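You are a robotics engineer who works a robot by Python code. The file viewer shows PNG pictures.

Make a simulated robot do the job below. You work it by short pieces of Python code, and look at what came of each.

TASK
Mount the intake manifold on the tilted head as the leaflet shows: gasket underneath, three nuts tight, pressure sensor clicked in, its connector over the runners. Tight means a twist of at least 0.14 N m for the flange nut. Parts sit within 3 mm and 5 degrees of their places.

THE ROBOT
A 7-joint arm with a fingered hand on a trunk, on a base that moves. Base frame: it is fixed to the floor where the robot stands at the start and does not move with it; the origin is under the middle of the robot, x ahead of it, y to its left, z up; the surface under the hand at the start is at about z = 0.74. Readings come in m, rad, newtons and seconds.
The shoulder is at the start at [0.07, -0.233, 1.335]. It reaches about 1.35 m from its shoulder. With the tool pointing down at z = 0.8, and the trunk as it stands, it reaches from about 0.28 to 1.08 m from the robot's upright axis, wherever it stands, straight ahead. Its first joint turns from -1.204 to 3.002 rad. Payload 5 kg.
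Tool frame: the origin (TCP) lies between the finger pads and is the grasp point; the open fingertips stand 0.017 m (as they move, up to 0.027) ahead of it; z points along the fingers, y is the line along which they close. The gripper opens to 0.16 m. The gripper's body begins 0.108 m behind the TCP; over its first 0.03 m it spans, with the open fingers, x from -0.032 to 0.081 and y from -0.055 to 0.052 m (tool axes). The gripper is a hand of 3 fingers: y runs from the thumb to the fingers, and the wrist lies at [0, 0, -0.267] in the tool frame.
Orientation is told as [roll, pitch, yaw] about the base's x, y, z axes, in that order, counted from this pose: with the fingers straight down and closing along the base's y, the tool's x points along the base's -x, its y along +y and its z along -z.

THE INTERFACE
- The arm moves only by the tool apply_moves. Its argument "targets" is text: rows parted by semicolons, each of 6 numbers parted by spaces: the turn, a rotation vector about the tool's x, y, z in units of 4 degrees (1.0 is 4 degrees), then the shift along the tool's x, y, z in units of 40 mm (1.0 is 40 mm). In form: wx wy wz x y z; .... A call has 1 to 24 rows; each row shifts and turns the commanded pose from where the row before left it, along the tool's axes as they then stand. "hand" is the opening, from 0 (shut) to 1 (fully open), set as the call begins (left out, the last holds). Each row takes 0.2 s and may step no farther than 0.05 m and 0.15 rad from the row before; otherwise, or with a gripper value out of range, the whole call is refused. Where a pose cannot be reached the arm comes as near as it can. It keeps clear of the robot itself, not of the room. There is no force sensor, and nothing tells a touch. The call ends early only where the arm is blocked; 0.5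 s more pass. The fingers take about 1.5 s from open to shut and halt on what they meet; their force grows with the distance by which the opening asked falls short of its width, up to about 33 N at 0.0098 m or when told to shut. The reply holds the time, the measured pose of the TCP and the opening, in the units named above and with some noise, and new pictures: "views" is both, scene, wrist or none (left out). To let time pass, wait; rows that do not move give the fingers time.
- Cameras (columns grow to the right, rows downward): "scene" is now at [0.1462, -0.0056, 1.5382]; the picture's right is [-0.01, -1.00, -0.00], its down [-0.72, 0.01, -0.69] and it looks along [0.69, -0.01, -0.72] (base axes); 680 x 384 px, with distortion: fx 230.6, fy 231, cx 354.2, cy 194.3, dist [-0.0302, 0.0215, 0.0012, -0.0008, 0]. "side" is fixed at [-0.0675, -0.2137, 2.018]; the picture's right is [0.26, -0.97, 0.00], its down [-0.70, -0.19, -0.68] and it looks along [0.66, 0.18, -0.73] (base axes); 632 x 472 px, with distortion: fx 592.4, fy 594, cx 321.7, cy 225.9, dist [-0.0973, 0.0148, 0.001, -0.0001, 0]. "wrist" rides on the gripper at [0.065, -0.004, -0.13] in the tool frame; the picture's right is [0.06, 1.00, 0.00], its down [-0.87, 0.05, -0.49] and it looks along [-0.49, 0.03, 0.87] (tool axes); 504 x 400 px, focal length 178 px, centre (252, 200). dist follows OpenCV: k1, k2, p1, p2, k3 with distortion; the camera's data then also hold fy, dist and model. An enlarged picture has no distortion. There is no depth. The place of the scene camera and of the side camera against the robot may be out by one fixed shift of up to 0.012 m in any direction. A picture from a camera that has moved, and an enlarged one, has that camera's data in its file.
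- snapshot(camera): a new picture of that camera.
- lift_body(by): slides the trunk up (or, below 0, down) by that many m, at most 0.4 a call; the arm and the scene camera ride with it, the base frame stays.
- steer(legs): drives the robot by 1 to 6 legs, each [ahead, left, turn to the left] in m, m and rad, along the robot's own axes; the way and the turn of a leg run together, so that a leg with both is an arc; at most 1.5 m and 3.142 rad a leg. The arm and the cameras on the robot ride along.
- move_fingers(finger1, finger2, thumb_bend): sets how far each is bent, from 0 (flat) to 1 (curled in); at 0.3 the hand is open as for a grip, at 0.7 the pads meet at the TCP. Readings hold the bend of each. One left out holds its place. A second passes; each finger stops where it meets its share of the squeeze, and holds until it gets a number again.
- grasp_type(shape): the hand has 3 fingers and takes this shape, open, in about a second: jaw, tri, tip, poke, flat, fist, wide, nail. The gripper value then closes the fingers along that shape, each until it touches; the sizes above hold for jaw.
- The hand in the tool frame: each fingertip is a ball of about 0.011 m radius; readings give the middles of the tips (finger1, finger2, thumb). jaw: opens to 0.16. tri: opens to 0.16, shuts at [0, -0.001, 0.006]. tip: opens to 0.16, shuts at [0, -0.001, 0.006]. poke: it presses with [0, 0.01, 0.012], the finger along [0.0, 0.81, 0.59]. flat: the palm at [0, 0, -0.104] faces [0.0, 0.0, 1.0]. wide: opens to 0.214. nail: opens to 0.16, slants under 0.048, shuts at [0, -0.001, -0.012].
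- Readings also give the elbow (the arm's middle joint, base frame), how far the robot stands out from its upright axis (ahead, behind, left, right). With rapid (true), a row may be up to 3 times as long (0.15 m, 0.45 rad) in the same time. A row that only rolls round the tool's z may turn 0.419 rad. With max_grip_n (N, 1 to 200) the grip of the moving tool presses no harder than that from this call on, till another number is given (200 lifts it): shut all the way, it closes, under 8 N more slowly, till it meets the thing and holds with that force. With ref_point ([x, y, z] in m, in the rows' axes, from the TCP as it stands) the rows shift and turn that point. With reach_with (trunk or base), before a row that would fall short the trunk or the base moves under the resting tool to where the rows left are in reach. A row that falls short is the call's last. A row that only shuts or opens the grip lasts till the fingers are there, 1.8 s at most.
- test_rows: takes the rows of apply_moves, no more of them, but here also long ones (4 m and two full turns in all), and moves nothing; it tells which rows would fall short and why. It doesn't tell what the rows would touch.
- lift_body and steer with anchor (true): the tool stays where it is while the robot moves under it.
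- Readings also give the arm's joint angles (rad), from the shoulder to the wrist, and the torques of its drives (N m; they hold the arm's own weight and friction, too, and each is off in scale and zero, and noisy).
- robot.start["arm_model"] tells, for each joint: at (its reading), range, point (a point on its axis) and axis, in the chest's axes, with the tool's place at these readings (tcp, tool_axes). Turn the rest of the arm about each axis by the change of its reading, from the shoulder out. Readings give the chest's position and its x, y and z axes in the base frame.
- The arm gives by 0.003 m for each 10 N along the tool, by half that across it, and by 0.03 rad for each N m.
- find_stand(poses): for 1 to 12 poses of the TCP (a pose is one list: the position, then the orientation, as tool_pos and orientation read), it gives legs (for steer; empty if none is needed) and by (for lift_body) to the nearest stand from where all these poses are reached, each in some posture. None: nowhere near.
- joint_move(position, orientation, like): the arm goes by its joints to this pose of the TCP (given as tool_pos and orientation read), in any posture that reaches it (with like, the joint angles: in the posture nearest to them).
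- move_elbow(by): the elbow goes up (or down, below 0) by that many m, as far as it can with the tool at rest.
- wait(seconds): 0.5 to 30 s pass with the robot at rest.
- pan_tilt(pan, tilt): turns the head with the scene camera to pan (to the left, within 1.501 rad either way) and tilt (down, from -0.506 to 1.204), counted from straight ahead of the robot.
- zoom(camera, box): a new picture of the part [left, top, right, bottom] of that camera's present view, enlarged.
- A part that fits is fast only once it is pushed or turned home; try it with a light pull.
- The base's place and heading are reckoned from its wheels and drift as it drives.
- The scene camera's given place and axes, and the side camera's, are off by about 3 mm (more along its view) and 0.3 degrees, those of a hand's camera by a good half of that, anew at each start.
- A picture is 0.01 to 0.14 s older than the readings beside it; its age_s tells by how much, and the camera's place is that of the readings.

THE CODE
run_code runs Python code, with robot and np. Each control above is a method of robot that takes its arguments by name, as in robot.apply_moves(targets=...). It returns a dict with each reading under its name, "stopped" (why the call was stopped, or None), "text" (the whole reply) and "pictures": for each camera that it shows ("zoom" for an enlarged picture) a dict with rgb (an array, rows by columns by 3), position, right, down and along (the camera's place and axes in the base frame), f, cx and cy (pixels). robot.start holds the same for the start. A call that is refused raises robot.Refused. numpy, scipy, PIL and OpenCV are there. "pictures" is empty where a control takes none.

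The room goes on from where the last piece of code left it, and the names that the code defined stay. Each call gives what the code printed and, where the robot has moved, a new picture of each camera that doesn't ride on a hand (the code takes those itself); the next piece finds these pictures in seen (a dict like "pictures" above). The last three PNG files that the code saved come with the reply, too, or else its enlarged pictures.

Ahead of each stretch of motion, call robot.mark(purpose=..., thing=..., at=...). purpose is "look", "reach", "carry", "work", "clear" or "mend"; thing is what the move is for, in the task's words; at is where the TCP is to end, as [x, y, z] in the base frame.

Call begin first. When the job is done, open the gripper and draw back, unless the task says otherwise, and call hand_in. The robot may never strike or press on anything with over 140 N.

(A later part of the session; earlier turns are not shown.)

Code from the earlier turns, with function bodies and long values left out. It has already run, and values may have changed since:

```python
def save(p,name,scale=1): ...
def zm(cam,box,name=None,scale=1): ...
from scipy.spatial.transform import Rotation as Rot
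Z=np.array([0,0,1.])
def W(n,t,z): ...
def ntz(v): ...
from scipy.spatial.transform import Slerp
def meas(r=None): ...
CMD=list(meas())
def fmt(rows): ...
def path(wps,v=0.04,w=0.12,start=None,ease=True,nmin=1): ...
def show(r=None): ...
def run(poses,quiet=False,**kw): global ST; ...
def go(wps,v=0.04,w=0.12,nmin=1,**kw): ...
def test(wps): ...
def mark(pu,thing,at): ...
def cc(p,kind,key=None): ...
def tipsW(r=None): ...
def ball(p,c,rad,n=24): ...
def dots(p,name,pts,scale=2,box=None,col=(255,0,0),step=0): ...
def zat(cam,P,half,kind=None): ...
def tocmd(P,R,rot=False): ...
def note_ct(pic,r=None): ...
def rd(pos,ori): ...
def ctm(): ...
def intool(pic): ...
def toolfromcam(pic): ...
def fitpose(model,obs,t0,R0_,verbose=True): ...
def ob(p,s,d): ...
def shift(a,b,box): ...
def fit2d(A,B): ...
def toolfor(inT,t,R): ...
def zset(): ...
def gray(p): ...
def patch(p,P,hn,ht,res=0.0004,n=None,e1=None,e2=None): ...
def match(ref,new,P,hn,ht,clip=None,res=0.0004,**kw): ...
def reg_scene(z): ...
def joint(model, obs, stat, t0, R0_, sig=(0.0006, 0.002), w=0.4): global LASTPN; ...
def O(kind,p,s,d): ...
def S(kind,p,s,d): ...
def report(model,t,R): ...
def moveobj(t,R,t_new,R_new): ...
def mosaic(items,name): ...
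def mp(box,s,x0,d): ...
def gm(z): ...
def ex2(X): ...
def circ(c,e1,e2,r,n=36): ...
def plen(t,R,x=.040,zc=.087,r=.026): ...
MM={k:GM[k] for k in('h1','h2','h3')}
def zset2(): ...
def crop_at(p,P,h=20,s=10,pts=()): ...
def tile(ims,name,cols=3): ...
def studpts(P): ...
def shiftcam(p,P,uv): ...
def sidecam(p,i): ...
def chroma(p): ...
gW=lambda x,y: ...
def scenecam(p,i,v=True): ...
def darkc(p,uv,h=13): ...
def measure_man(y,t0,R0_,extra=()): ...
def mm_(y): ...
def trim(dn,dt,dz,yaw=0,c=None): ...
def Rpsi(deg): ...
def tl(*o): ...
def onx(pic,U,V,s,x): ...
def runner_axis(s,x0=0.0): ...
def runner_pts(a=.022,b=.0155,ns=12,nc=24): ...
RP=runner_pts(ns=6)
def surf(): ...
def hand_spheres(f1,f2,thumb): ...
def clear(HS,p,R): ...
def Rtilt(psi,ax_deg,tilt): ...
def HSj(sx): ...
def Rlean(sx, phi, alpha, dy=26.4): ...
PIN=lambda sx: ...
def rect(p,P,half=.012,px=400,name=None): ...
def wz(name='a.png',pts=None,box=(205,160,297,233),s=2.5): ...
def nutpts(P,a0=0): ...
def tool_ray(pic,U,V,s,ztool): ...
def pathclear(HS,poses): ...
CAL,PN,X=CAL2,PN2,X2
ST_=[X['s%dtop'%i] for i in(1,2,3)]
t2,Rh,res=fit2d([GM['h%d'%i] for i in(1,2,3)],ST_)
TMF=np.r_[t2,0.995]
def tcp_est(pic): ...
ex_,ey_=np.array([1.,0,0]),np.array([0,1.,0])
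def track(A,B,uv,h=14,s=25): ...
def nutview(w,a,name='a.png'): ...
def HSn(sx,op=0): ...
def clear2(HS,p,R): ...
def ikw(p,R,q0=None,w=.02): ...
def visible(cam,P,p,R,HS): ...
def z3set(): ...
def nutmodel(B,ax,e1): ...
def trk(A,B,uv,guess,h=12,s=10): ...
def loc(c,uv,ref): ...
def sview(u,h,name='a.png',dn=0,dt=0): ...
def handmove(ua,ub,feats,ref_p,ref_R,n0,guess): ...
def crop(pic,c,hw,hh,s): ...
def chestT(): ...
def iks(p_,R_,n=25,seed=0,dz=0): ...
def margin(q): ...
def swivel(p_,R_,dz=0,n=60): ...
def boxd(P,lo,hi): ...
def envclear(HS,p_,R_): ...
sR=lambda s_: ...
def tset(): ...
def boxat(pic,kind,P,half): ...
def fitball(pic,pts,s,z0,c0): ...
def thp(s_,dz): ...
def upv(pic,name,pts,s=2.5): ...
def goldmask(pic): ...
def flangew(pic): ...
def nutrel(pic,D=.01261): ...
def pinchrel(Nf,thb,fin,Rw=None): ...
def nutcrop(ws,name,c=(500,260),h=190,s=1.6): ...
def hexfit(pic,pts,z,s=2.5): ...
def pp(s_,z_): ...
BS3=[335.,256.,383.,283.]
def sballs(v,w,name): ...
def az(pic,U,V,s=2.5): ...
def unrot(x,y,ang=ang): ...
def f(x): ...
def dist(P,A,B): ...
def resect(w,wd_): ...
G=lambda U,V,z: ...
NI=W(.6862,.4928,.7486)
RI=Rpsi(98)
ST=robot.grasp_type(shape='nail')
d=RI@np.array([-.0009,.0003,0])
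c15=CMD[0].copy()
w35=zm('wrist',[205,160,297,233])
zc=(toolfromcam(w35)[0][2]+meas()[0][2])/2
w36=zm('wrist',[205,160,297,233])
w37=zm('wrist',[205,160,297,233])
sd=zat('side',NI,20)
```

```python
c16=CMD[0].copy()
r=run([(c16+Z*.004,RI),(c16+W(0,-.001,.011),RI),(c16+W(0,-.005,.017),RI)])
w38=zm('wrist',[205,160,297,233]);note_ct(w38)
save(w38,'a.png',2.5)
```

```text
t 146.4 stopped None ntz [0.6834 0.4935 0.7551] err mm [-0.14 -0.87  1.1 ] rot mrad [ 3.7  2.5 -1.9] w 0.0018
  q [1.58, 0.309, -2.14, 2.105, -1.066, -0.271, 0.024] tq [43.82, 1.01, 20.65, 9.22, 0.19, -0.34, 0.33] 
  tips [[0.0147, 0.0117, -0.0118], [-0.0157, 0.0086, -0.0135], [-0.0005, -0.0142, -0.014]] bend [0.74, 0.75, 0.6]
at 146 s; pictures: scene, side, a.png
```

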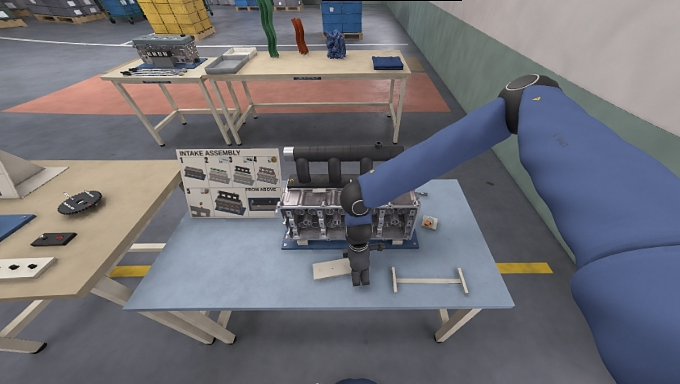

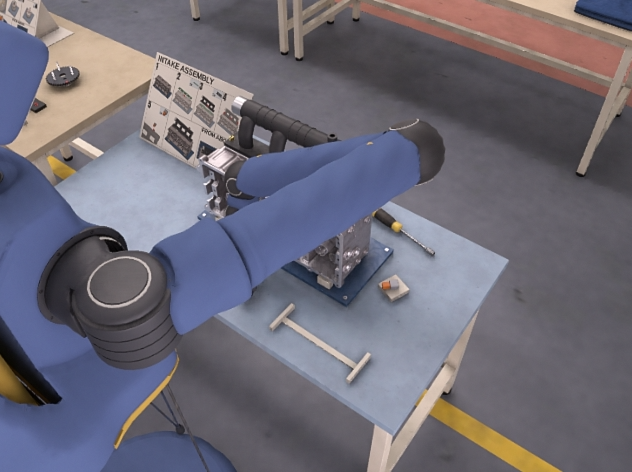

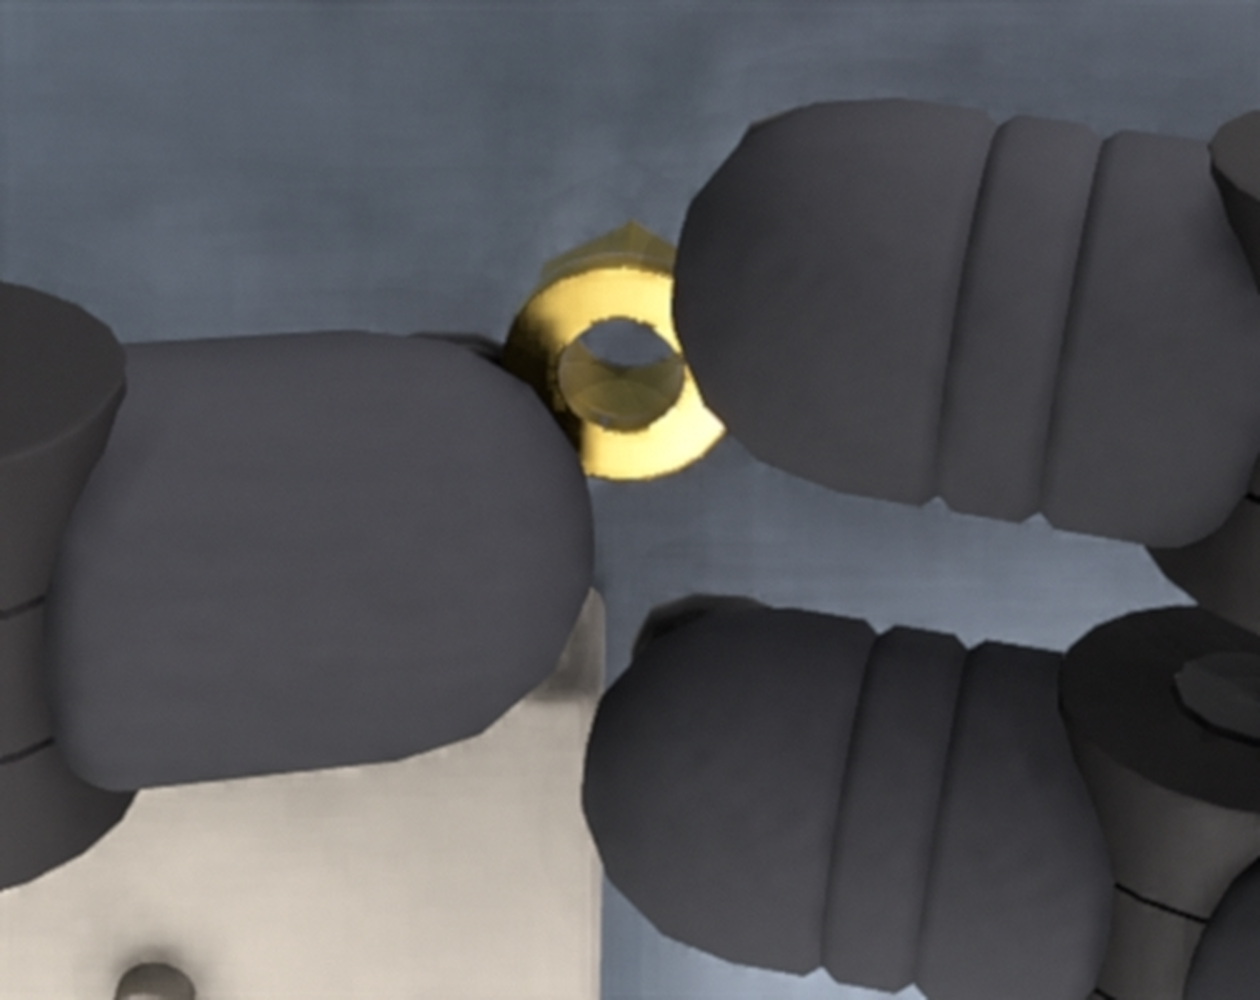

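```python
RL=Rlean(1,232,63,dy=52)
PL=W(.662,.462,.7385+.0215)
s8=Slerp([0,1],Rot.from_matrix([CMD[1],RL]))
wp=[(W(.674,.475,.766),s8(.35).as_matrix()),(PL+Z*.005,s8(.85).as_matrix()),(PL,RL)]
ps=path(wp,v=.02,w=.147);q=np.array(ST['joint angles'])
def rackd(HS,p_,R_):
    c=p_+HS[:,:3]@R_.T;return round((boxd(c,(.60,.10,.7),(.70,.376,.758))-HS[:,3]).min()*1e3,1),round((boxd(c,(.565,-.02,.5),(1.2,1.27,.7385))-HS[:,3]).min()*1e3,1),round((boxd(c,(.665,.513,.7),(.745,.66,.753))-HS[:,3]).min()*1e3,1)
for p_,R_ in ps:
    q,e=ikw(p_,R_,q);print(ntz(p_),rackd(HSn(1),p_,R_),np.round(q,2),round(e,3))
test(wp)
```

```text
[0.6821 0.491  0.7565] (np.float64(82.3), np.float64(17.5), np.float64(8.2)) [ 1.57  0.37 -2.14  2.12 -1.02 -0.3   0.01] 0.0
[0.6796 0.4853 0.7607] (np.float64(78.2), np.float64(19.8), np.float64(16.2)) [ 1.55  0.46 -2.12  2.17 -0.93 -0.36  0.01] 0.0
[0.6772 0.4802 0.7641] (np.float64(75.2), np.float64(21.3), np.float64(23.3)) [ 1.52  0.56 -2.11  2.21 -0.84 -0.42 -0.01] 0.0
[0.6747 0.476  0.7659] (np.float64(73.2), np.float64(21.3), np.float64(28.9)) [ 1.47  0.66 -2.1   2.24 -0.72 -0.47 -0.05] 0.0
[0.6722 0.4727 0.766 ] (np.float64(65.6), np.float64(19.6), np.float64(32.7)) [ 1.42  0.75 -2.1   2.26 -0.59 -0.51 -0.12] 0.0
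[0.6693 0.4694 0.7659] (np.float64(52.7), np.float64(17.9), np.float64(36.7)) [ 1.35  0.83 -2.09  2.28 -0.44 -0.54 -0.2 ] 0.0
[0.6665 0.4664 0.7658] (np.float64(40.6), np.float64(16.2), np.float64(40.6)) [ 1.27  0.9  -2.08  2.29 -0.27 -0.55 -0.29] 0.0
[0.6641 0.464  0.7656] (np.float64(30.1), np.float64(14.6), np.float64(44.2)) [ 1.19  0.96 -2.07  2.29 -0.09 -0.54 -0.37] 0.0
[0.6624 0.4624 0.7653] (np.float64(20.5), np.float64(13.1), np.float64(47.0)) [ 1.09  0.99 -2.06  2.29  0.09 -0.51 -0.45] 0.0
[0.662  0.462  0.7648] (np.float64(11.3), np.float64(11.7), np.float64(48.6)) [ 1.    1.01 -2.06  2.28  0.27 -0.47 -0.51] 0.0
[0.662  0.462  0.7618] (np.float64(-0.1), np.float64(7.9), np.float64(48.5)) [ 0.9   1.01 -2.04  2.25  0.44 -0.42 -0.56] 0.0
[0.662 0.462 0.76 ] (np.float64(-5.5), np.float64(3.6), np.float64(47.9)) [ 0.86  1.   -2.04  2.24  0.52 -0.39 -0.57] 0.0
14 every row is in reach
fingertips at the last pose, as now bent (base frame): [[0.76, 0.206, 0.756], [0.776, 0.201, 0.781], [0.776, 0.181, 0.763]]
at 146 s; pictures: scene, side
```

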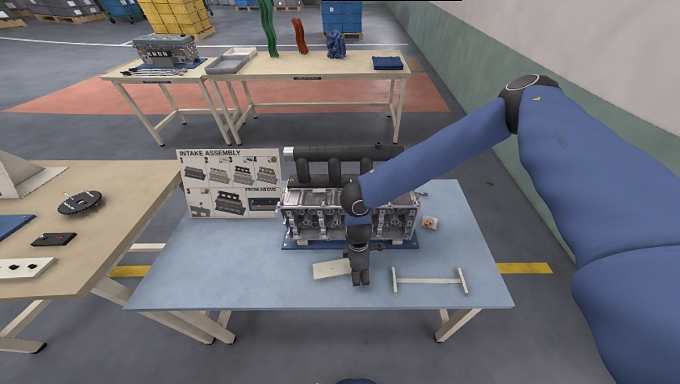

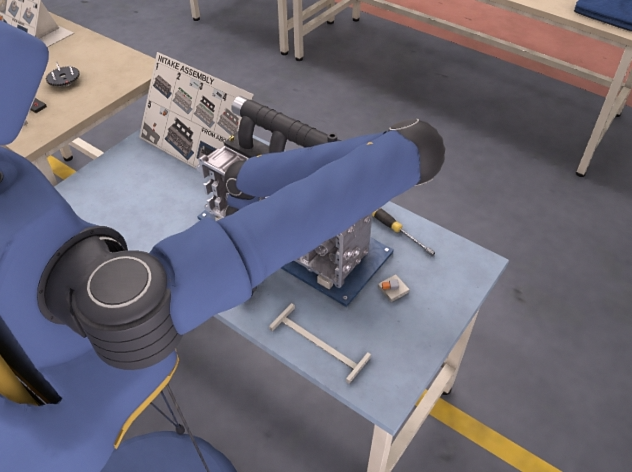

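```python
H_=HSn(1,4)
for phi in(232,224,216):
    for P_ in(W(.662,.462,.76),W(.655,.472,.76),W(.648,.478,.76)):
        R_=Rlean(1,phi,63,dy=52);c=P_+H_[:,:3]@R_.T;dd=boxd(c,(.61,.10,.7),(.70,.376,.758))-H_[:,3];i=dd.argmin();j=(c[:,2]-H_[:,3]).argmin()
        q,e=ikw(P_,R_,[.86,1,-2.04,2.24,.52,-.39,-.57])
        print(phi,ntz(P_),round(dd[i]*1e3,1),H_[i]*1e3,ntz(c[i]),rackd(H_,P_,R_),H_[j]*1e3,np.round(q,2))
```

```text
232 [0.662 0.462 0.76 ] -6.5 [  3.5 -63.  -55.   15.5] [0.6729 0.3793 0.7664] (np.float64(-6.5), np.float64(3.6), np.float64(45.7)) [  68.   -4. -133.   20.] [ 0.86  1.   -2.04  2.24  0.52 -0.39 -0.57]
232 [0.655 0.472 0.76 ] 0.2 [  3.5 -63.  -55.   15.5] [0.6659 0.3893 0.7664] (np.float64(0.2), np.float64(5.0), np.float64(40.4)) [  68.   -4. -133.   20.] [ 0.85  0.98 -2.04  2.25  0.53 -0.41 -0.59]
232 [0.648 0.478 0.76 ] 5.5 [  3.5 -63.  -55.   15.5] [0.6589 0.3953 0.7664] (np.float64(5.5), np.float64(5.0), np.float64(39.8)) [  68.   -4. -133.   20.] [ 0.84  0.97 -2.04  2.26  0.55 -0.43 -0.61]
224 [0.662 0.462 0.76 ] -6.7 [  3.5 -63.  -55.   15.5] [0.6613 0.3785 0.7664] (np.float64(-6.7), np.float64(5.0), np.float64(43.6)) [  68.   -4. -133.   20.] [ 0.77  0.96 -2.01  2.26  0.69 -0.51 -0.65]
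224 [0.655 0.472 0.76 ] -0.4 [  3.5 -63.  -55.   15.5] [0.6543 0.3885 0.7664] (np.float64(-0.4), np.float64(5.0), np.float64(39.0)) [  68.   -4. -133.   20.] [ 0.75  0.94 -2.01  2.27  0.71 -0.53 -0.68]
224 [0.648 0.478 0.76 ] 4.9 [  3.5 -63.  -55.   15.5] [0.6473 0.3945 0.7664] (np.float64(4.9), np.float64(5.0), np.float64(38.5)) [  68.   -4. -133.   20.] [ 0.74  0.93 -2.01  2.28  0.73 -0.53 -0.7 ]
216 [0.662 0.462 0.76 ] -6.4 [  3.5 -63.  -55.   15.5] [0.6497 0.3795 0.7664] (np.float64(-6.4), np.float64(5.0), np.float64(40.3)) [  68.   -4. -133.   20.] [ 0.67  0.9  -1.97  2.28  0.88 -0.61 -0.77]
216 [0.655 0.472 0.76 ] 0.4 [  3.5 -63.  -55.   15.5] [0.6427 0.3895 0.7664] (np.float64(0.4), np.float64(5.0), np.float64(36.7)) [  68.   -4. -133.   20.] [ 0.65  0.88 -1.96  2.28  0.91 -0.62 -0.8 ]
216 [0.648 0.478 0.76 ] 5.7 [  3.5 -63.  -55.   15.5] [0.6357 0.3955 0.7664] (np.float64(5.7), np.float64(5.0), np.float64(37.2)) [  68.   -4. -133.   20.] [ 0.63  0.87 -1.96  2.29  0.93 -0.62 -0.83]
at 146 s; pictures: none, as the robot has not moved
```

```python
PL=W(.645,.491,.7385+.0212)
wp=[(W(.665,.488,.766),s8(.35).as_matrix()),(PL+Z*.005,s8(.85).as_matrix()),(PL,RL)]
ps=path(wp,v=.02,w=.147)
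print([tuple(float(a) for a in rackd(H_,p_,R_)) for p_,R_ in ps])
r=run(ps)
w39=zm('wrist',[205,150,297,223]);note_ct(w39);upv(w39,'a.png',[])
```

```text
[(84.1, 17.4, 7.6), (84.2, 19.7, 14.0), (84.9, 21.2, 19.8), (85.8, 21.1, 24.1), (74.1, 19.5, 27.0), (62.6, 17.8, 29.8), (49.0, 16.2, 32.6), (37.7, 14.7, 34.9), (31.7, 13.3, 35.4), (28.4, 12.0, 36.0), (20.3, 8.4, 35.9), (15.7, 4.7, 35.1)]
t 149.3 stopped None ntz [0.6451 0.4918 0.7601] err mm [0.1  0.82 0.4 ] rot mrad [ 0.2  0.8 -2.3] w 0.0017
  q [0.812, 0.942, -2.014, 2.271, 0.557, -0.471, -0.635] tq [21.27, 17.33, 14.88, 19.94, 2.15, 0.8, 0.3] 
  tips [[0.015, 0.0101, -0.0115], [-0.0157, 0.0086, -0.0135], [-0.0005, -0.0142, -0.014]] bend [0.74, 0.75, 0.85]
at 149 s; pictures: scene, side, a.png
```

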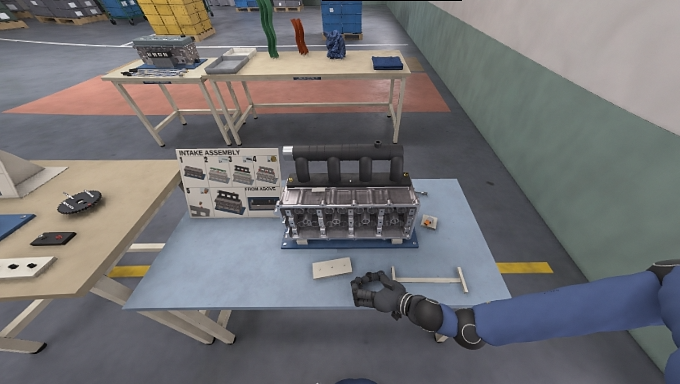

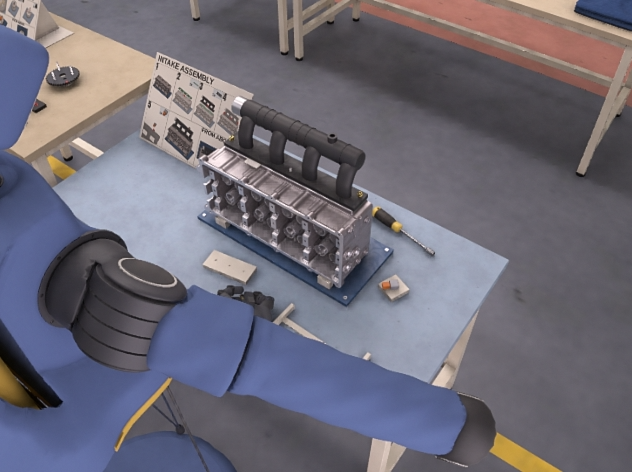

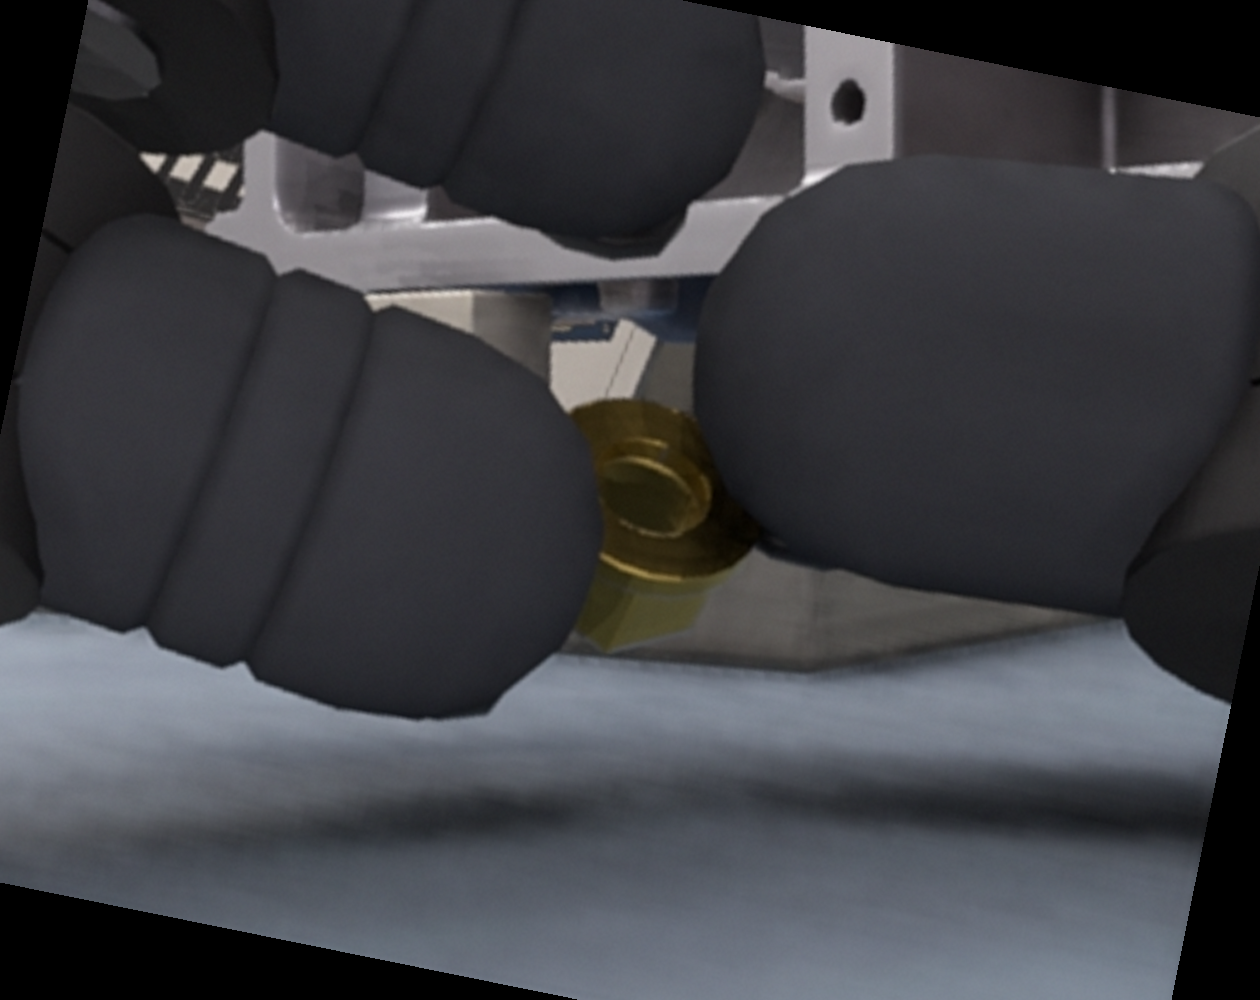

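```python
import inspect
show()
a=zm('wrist',[205,140,297,213]); b=zm('scene',BS3)
```

```text
t 149.3 stopped None ntz [0.6451 0.4918 0.7601] err mm [0.1  0.82 0.4 ] rot mrad [ 0.2  0.8 -2.3] w 0.0017
  q [0.812, 0.942, -2.014, 2.271, 0.557, -0.471, -0.635] tq [21.27, 17.33, 14.88, 19.94, 2.15, 0.8, 0.3] 
  tips [[0.015, 0.0101, -0.0115], [-0.0157, 0.0086, -0.0135], [-0.0005, -0.0142, -0.014]] bend [0.74, 0.75, 0.85]
at 149 s; pictures: 497_zoom.png, 498_zoom.png
```

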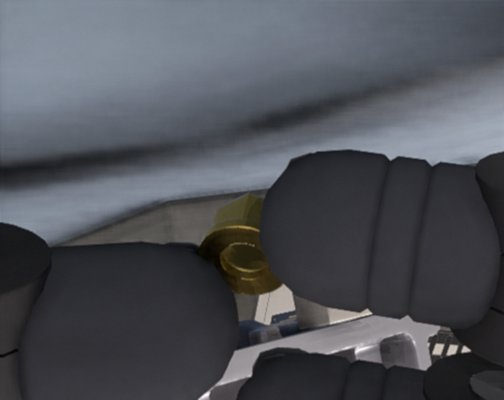

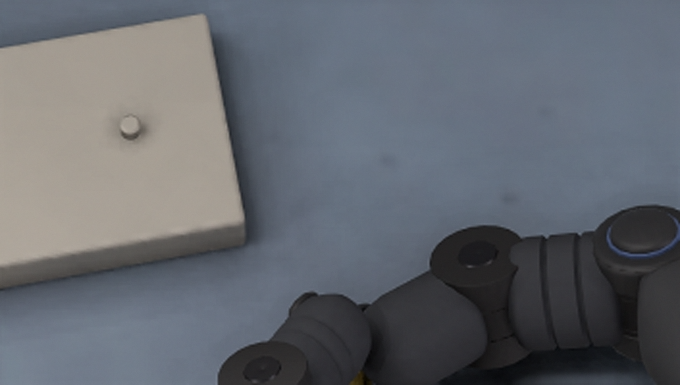

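```python
s=robot.snapshot(camera='scene')['pictures']['scene'];d=robot.snapshot(camera='side')['pictures']['side']
save(s,'a.png',2);save(d,'b.png',2)
b=zm('scene',[325,268,373,295],'c.png',1.5)
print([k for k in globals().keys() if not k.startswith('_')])
```

```text
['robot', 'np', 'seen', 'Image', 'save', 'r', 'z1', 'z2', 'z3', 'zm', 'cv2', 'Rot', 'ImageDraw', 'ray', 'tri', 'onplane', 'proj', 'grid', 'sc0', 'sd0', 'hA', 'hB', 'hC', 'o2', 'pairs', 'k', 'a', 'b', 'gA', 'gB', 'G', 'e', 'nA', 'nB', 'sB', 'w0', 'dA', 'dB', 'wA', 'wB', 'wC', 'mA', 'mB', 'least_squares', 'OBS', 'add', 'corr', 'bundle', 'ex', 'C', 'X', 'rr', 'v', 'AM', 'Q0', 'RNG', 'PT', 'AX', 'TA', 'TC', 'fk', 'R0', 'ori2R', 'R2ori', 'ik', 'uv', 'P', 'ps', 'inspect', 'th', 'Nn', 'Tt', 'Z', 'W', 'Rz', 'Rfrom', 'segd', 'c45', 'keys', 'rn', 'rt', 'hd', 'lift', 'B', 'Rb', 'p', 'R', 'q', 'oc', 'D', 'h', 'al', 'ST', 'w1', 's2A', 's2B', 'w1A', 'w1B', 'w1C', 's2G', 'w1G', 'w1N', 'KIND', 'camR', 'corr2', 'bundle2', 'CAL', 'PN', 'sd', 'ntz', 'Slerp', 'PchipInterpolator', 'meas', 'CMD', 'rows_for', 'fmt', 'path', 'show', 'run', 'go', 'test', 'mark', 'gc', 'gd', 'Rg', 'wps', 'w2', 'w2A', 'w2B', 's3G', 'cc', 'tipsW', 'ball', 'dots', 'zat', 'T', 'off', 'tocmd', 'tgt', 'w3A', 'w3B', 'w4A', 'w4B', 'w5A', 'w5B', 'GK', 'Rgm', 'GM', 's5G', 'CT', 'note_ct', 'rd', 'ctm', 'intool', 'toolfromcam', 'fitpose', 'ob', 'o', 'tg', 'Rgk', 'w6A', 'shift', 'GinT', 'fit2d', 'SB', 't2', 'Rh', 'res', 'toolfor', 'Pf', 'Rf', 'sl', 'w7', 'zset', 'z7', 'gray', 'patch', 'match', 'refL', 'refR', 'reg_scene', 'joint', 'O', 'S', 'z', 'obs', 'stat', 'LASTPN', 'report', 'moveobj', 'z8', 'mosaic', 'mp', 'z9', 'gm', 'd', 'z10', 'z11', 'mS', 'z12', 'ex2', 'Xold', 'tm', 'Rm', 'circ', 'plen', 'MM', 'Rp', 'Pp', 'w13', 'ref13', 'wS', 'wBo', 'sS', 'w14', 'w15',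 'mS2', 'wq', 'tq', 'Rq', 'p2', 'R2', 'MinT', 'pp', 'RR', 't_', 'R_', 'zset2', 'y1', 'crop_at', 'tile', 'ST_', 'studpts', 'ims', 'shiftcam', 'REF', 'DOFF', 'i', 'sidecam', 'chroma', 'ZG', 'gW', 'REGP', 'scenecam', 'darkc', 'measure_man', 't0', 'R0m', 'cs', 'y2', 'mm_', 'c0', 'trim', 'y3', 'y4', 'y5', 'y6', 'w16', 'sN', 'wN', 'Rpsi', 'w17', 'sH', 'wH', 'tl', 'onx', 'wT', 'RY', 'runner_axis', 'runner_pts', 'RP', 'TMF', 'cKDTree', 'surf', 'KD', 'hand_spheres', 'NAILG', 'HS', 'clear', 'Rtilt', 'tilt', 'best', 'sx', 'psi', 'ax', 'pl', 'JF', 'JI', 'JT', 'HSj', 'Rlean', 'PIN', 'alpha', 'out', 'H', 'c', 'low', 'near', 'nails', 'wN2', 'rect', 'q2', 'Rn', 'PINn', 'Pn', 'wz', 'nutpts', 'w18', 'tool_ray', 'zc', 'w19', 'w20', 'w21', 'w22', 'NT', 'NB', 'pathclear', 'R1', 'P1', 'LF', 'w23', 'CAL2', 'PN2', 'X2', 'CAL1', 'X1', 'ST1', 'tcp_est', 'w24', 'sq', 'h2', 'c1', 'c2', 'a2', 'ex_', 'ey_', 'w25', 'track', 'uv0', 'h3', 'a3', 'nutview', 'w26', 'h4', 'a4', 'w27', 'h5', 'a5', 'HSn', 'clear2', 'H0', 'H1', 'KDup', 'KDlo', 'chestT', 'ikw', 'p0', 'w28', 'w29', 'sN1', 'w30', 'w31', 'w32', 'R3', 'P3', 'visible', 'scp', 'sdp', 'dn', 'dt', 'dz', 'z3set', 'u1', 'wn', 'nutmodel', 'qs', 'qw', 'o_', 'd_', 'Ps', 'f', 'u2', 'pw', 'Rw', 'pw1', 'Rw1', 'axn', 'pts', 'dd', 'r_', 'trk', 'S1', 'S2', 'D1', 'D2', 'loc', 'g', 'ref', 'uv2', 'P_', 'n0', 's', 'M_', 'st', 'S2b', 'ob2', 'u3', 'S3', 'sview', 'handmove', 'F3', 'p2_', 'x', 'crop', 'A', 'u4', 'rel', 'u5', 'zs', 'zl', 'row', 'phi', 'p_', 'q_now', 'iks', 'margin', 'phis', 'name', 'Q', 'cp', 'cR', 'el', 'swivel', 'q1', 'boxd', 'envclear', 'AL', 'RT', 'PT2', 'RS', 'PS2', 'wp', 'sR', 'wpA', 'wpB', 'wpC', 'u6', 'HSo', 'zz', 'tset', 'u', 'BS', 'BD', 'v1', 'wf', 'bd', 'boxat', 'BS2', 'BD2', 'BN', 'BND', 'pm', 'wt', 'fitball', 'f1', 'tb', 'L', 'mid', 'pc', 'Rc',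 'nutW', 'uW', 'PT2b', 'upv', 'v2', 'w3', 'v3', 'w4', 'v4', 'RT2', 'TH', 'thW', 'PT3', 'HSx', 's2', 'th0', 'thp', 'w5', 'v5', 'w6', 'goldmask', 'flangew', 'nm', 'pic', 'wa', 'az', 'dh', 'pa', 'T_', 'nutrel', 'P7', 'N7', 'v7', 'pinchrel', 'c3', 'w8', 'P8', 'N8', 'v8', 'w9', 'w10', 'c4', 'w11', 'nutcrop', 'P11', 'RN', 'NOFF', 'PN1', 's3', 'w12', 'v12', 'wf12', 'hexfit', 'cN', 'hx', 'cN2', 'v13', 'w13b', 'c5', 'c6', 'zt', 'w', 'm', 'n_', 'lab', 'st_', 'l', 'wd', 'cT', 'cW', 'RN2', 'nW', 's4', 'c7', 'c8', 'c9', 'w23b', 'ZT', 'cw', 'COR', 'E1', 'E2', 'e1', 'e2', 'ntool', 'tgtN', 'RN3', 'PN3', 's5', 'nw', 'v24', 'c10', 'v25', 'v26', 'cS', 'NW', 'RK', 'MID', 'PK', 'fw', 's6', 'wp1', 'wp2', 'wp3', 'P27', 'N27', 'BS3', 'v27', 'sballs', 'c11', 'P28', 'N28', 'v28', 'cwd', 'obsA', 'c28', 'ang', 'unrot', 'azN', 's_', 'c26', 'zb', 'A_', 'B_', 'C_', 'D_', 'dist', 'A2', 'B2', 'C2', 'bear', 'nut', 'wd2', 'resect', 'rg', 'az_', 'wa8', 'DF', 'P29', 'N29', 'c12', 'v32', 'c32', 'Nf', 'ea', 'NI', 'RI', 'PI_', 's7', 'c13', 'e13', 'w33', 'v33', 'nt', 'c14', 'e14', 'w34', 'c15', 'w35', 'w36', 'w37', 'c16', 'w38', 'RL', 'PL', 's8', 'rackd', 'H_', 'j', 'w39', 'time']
at 149 s; pictures: a.png, b.png, c.png
```

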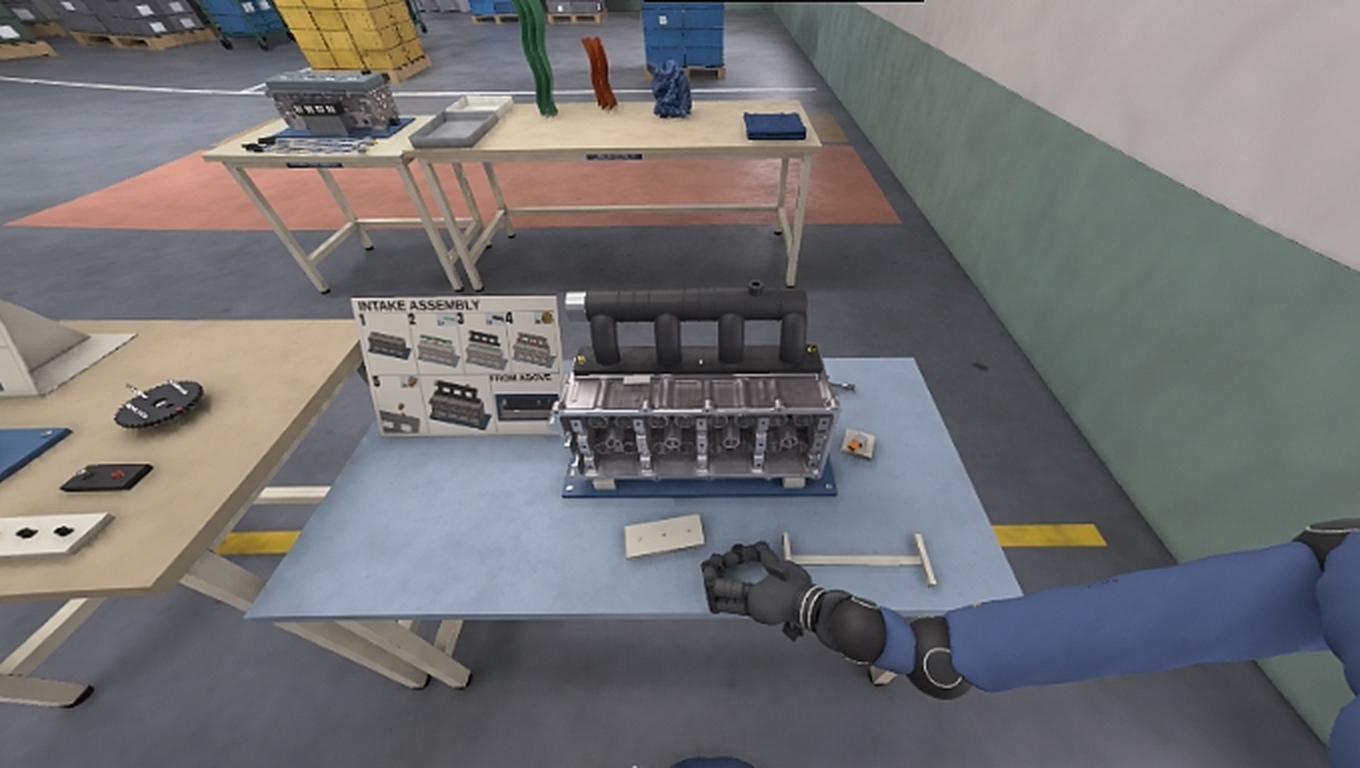

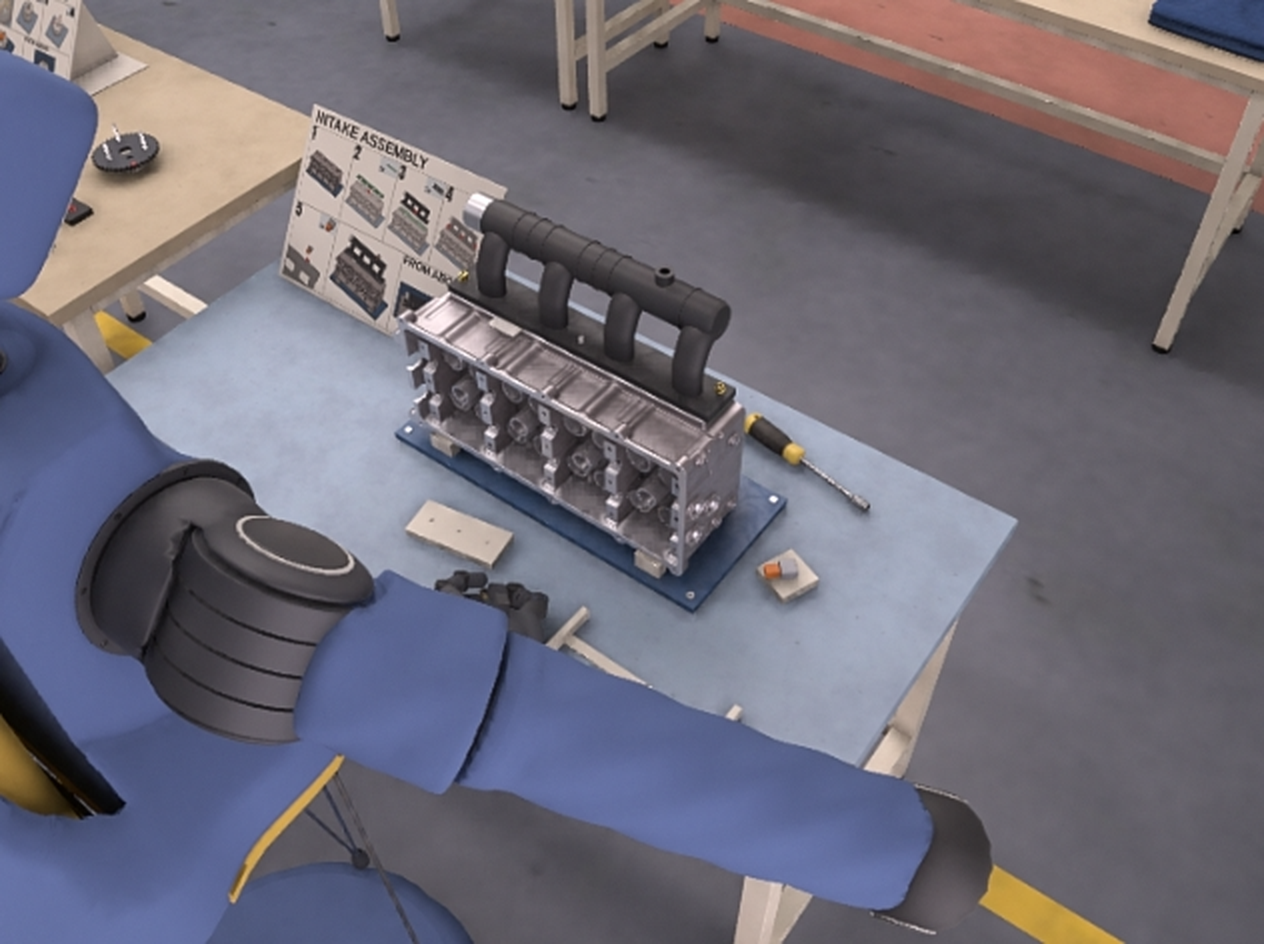

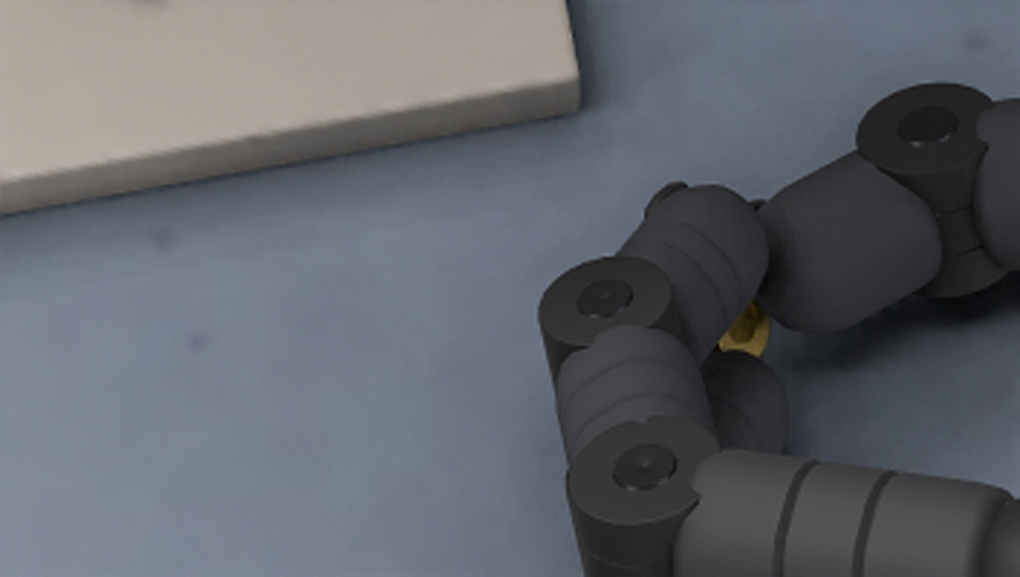

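```python
print(RP, ntz(TMF), Rh, ST_, MM)
zS=zat('scene',ST_[1] if not isinstance(ST_,dict) else ST_['s2'],22);save(zS,'a.png',1.5)
zD=zat('side',ST_[1] if not isinstance(ST_,dict) else ST_['s2'],52);save(zD,'b.png',1.5)
```

```text
[[ 0.0155  0.1575 -0.    ]
 [ 0.015   0.1632 -0.    ]
 [ 0.0134  0.1685 -0.    ]
 ...
 [ 0.0348 -0.1811  0.0692]
 [ 0.0363 -0.1765  0.0672]
 [ 0.0372 -0.1712  0.066 ]] [0.9099 0.5205 0.995 ] [[ 0.9361  0.3518  0.    ]
 [-0.3518  0.9361 -0.    ]
 [-0.      0.      1.    ]] [array([1.0954, 0.359 , 1.0051]), array([1.0209, 0.1671, 1.0051]), array([ 0.9762, -0.0263,  1.0051])] {'h1': array([-0.0109,  0.2006,  0.    ]), 'h2': array([-0.013 , -0.0049,  0.    ]), 'h3': array([ 0.013 , -0.2015,  0.    ]), 'boss': array([ 0.0407, -0.0979,  0.1233]), 'NR': array([-0.029 , -0.2138,  0.    ]), 'FR': array([ 0.0325, -0.2138,  0.    ]), 'NL': array([-0.0285,  0.2135,  0.    ]), 'NLb': array([-0.0285,  0.2135, -0.011 ]), 'NRb': array([-0.029 , -0.2138, -0.011 ]), 'FRb': array([ 0.0325, -0.2138, -0.011 ])}
at 149 s; pictures: a.png, b.png
```

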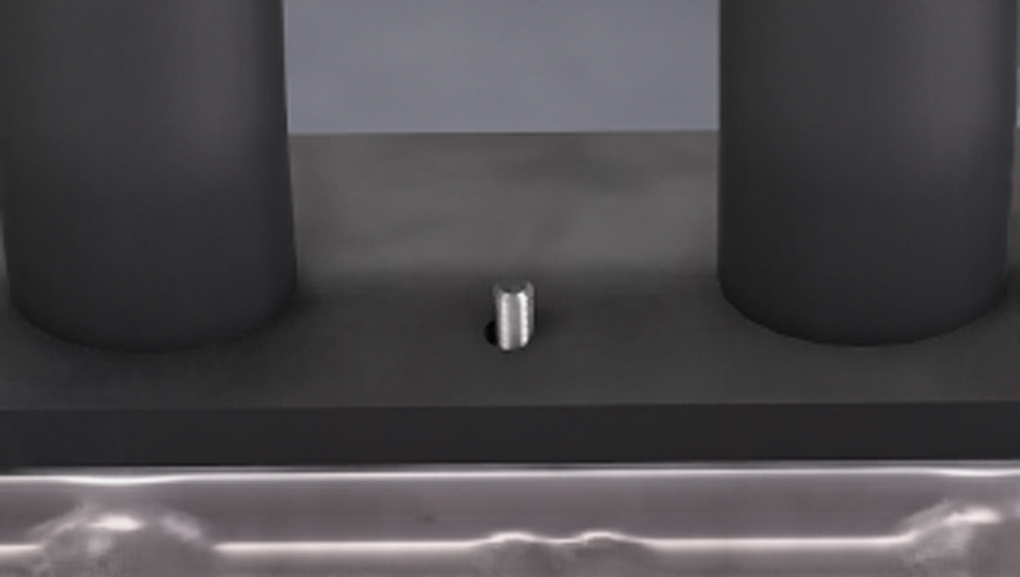

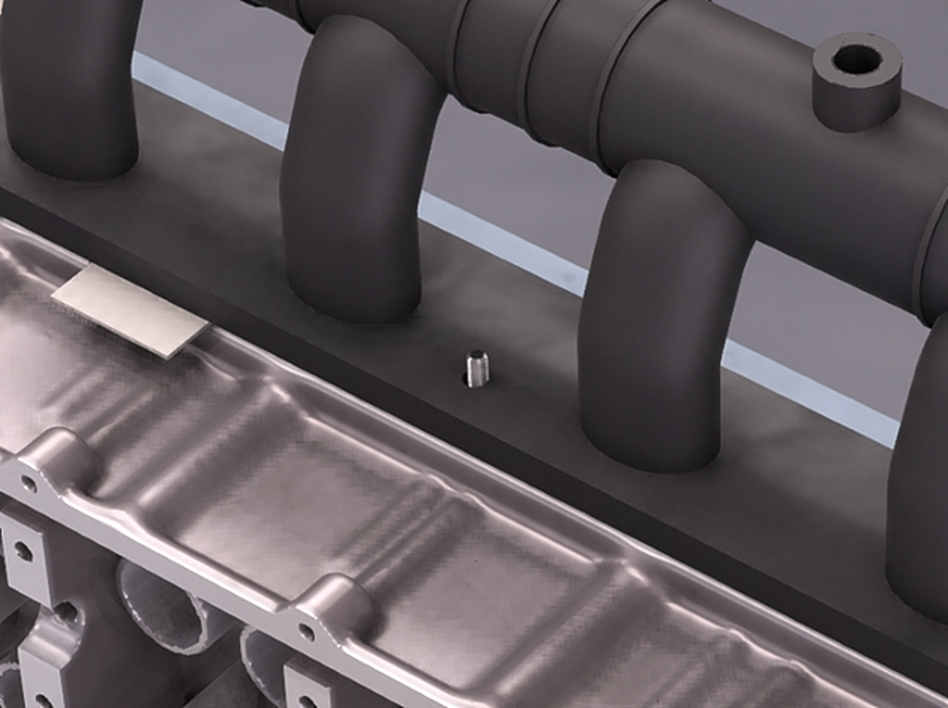

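```python
for sx in(1,-1):
  for alpha in (50,55,60,65,70,75,80,85,90):
    best=[]
    for phi in range(150,215,5):
      for dy in(26.4,35,52,100,1e4):
        R_=Rlean(sx,phi,alpha,dy);H_=HSn(sx,3)
        pn=ST_[1]+Z*(.004-.001)   # nut centre with its base 1 mm onto the stud
        p_=pn-R_@np.array([sx*.0073,-.001,-.005])
        c=p_+H_[:,:3]@R_.T
        m=min(clear2(H_,p_,R_)[0],(boxd(c,(.79,.265,.7),(.87,.775,.987))-H_[:,3]).min())
        best.append((round(m*1e3,1),phi,dy))
    print(sx,alpha,sorted(best)[::-1][:4])
```

```text
1 50 [(np.float64(-2.0), 190, 26.4), (np.float64(-2.7), 185, 26.4), (np.float64(-4.0), 190, 35), (np.float64(-4.8), 185, 35)]
1 55 [(np.float64(-0.7), 185, 26.4), (np.float64(-1.1), 190, 26.4), (np.float64(-2.4), 185, 35), (np.float64(-3.7), 190, 35)]
1 60 [(np.float64(1.0), 185, 26.4), (np.float64(0.1), 185, 35), (np.float64(-1.3), 190, 26.4), (np.float64(-1.7), 180, 35)]
1 65 [(np.float64(2.2), 185, 26.4), (np.float64(0.4), 185, 35), (np.float64(-0.2), 180, 35), (np.float64(-0.5), 180, 26.4)]
1 70 [(np.float64(1.1), 180, 52), (np.float64(1.1), 180, 35), (np.float64(0.4), 185, 35), (np.float64(-0.3), 180, 100)]
1 75 [(np.float64(2.4), 180, 52), (np.float64(1.9), 180, 100), (np.float64(0.7), 180, 10000.0), (np.float64(-0.8), 185, 52)]
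1 80 [(np.float64(2.7), 180, 100), (np.float64(2.6), 180, 10000.0), (np.float64(1.1), 180, 52), (np.float64(-0.3), 175, 100)]
1 85 [(np.float64(1.7), 180, 100), (np.float64(1.4), 180, 10000.0), (np.float64(0.1), 175, 10000.0), (np.float64(-0.3), 185, 10000.0)]
1 90 [(np.float64(-3.0), 180, 10000.0), (np.float64(-4.2), 175, 100), (np.float64(-4.5), 170, 100), (np.float64(-5.1), 185, 10000.0)]
-1 50 [(np.float64(-2.0), 170, 26.4), (np.float64(-2.6), 175, 26.4), (np.float64(-4.0), 170, 35), (np.float64(-4.7), 175, 35)]
-1 55 [(np.float64(-0.7), 175, 26.4), (np.float64(-1.2), 170, 26.4), (np.float64(-2.4), 175, 35), (np.float64(-3.7), 180, 35)]
-1 60 [(np.float64(1.0), 175, 26.4), (np.float64(0.2), 175, 35), (np.float64(-1.3), 170, 26.4), (np.float64(-1.6), 180, 35)]
-1 65 [(np.float64(2.2), 175, 26.4), (np.float64(0.4), 175, 35), (np.float64(-0.1), 180, 35), (np.float64(-0.5), 180, 26.4)]
-1 70 [(np.float64(1.1), 180, 52), (np.float64(1.1), 180, 35), (np.float64(0.4), 175, 35), (np.float64(-0.3), 180, 100)]
-1 75 [(np.float64(2.5), 180, 52), (np.float64(1.9), 180, 100), (np.float64(0.7), 180, 10000.0), (np.float64(-0.9), 175, 52)]
-1 80 [(np.float64(2.7), 180, 100), (np.float64(2.6), 180, 10000.0), (np.float64(1.1), 180, 52), (np.float64(-0.3), 185, 100)]
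-1 85 [(np.float64(1.7), 180, 100), (np.float64(1.4), 180, 10000.0), (np.float64(0.1), 185, 10000.0), (np.float64(-0.3), 185, 100)]
-1 90 [(np.float64(-3.0), 180, 10000.0), (np.float64(-4.2), 185, 100), (np.float64(-4.5), 190, 100), (np.float64(-5.1), 185, 10000.0)]
at 149 s; pictures: none, as the robot has not moved
```

```python
zD=zat('side',X['dtip']*.7+X['dshaft']*.3,45);save(zD,'a.png',1.5)
zS=zat('scene',X['dtip'],20);save(zS,'b.png',1.5)
zL=zm('scene',[170,145,300,218],'c.png',2)
```

```text
at 149 s; pictures: a.png, b.png, c.png
```

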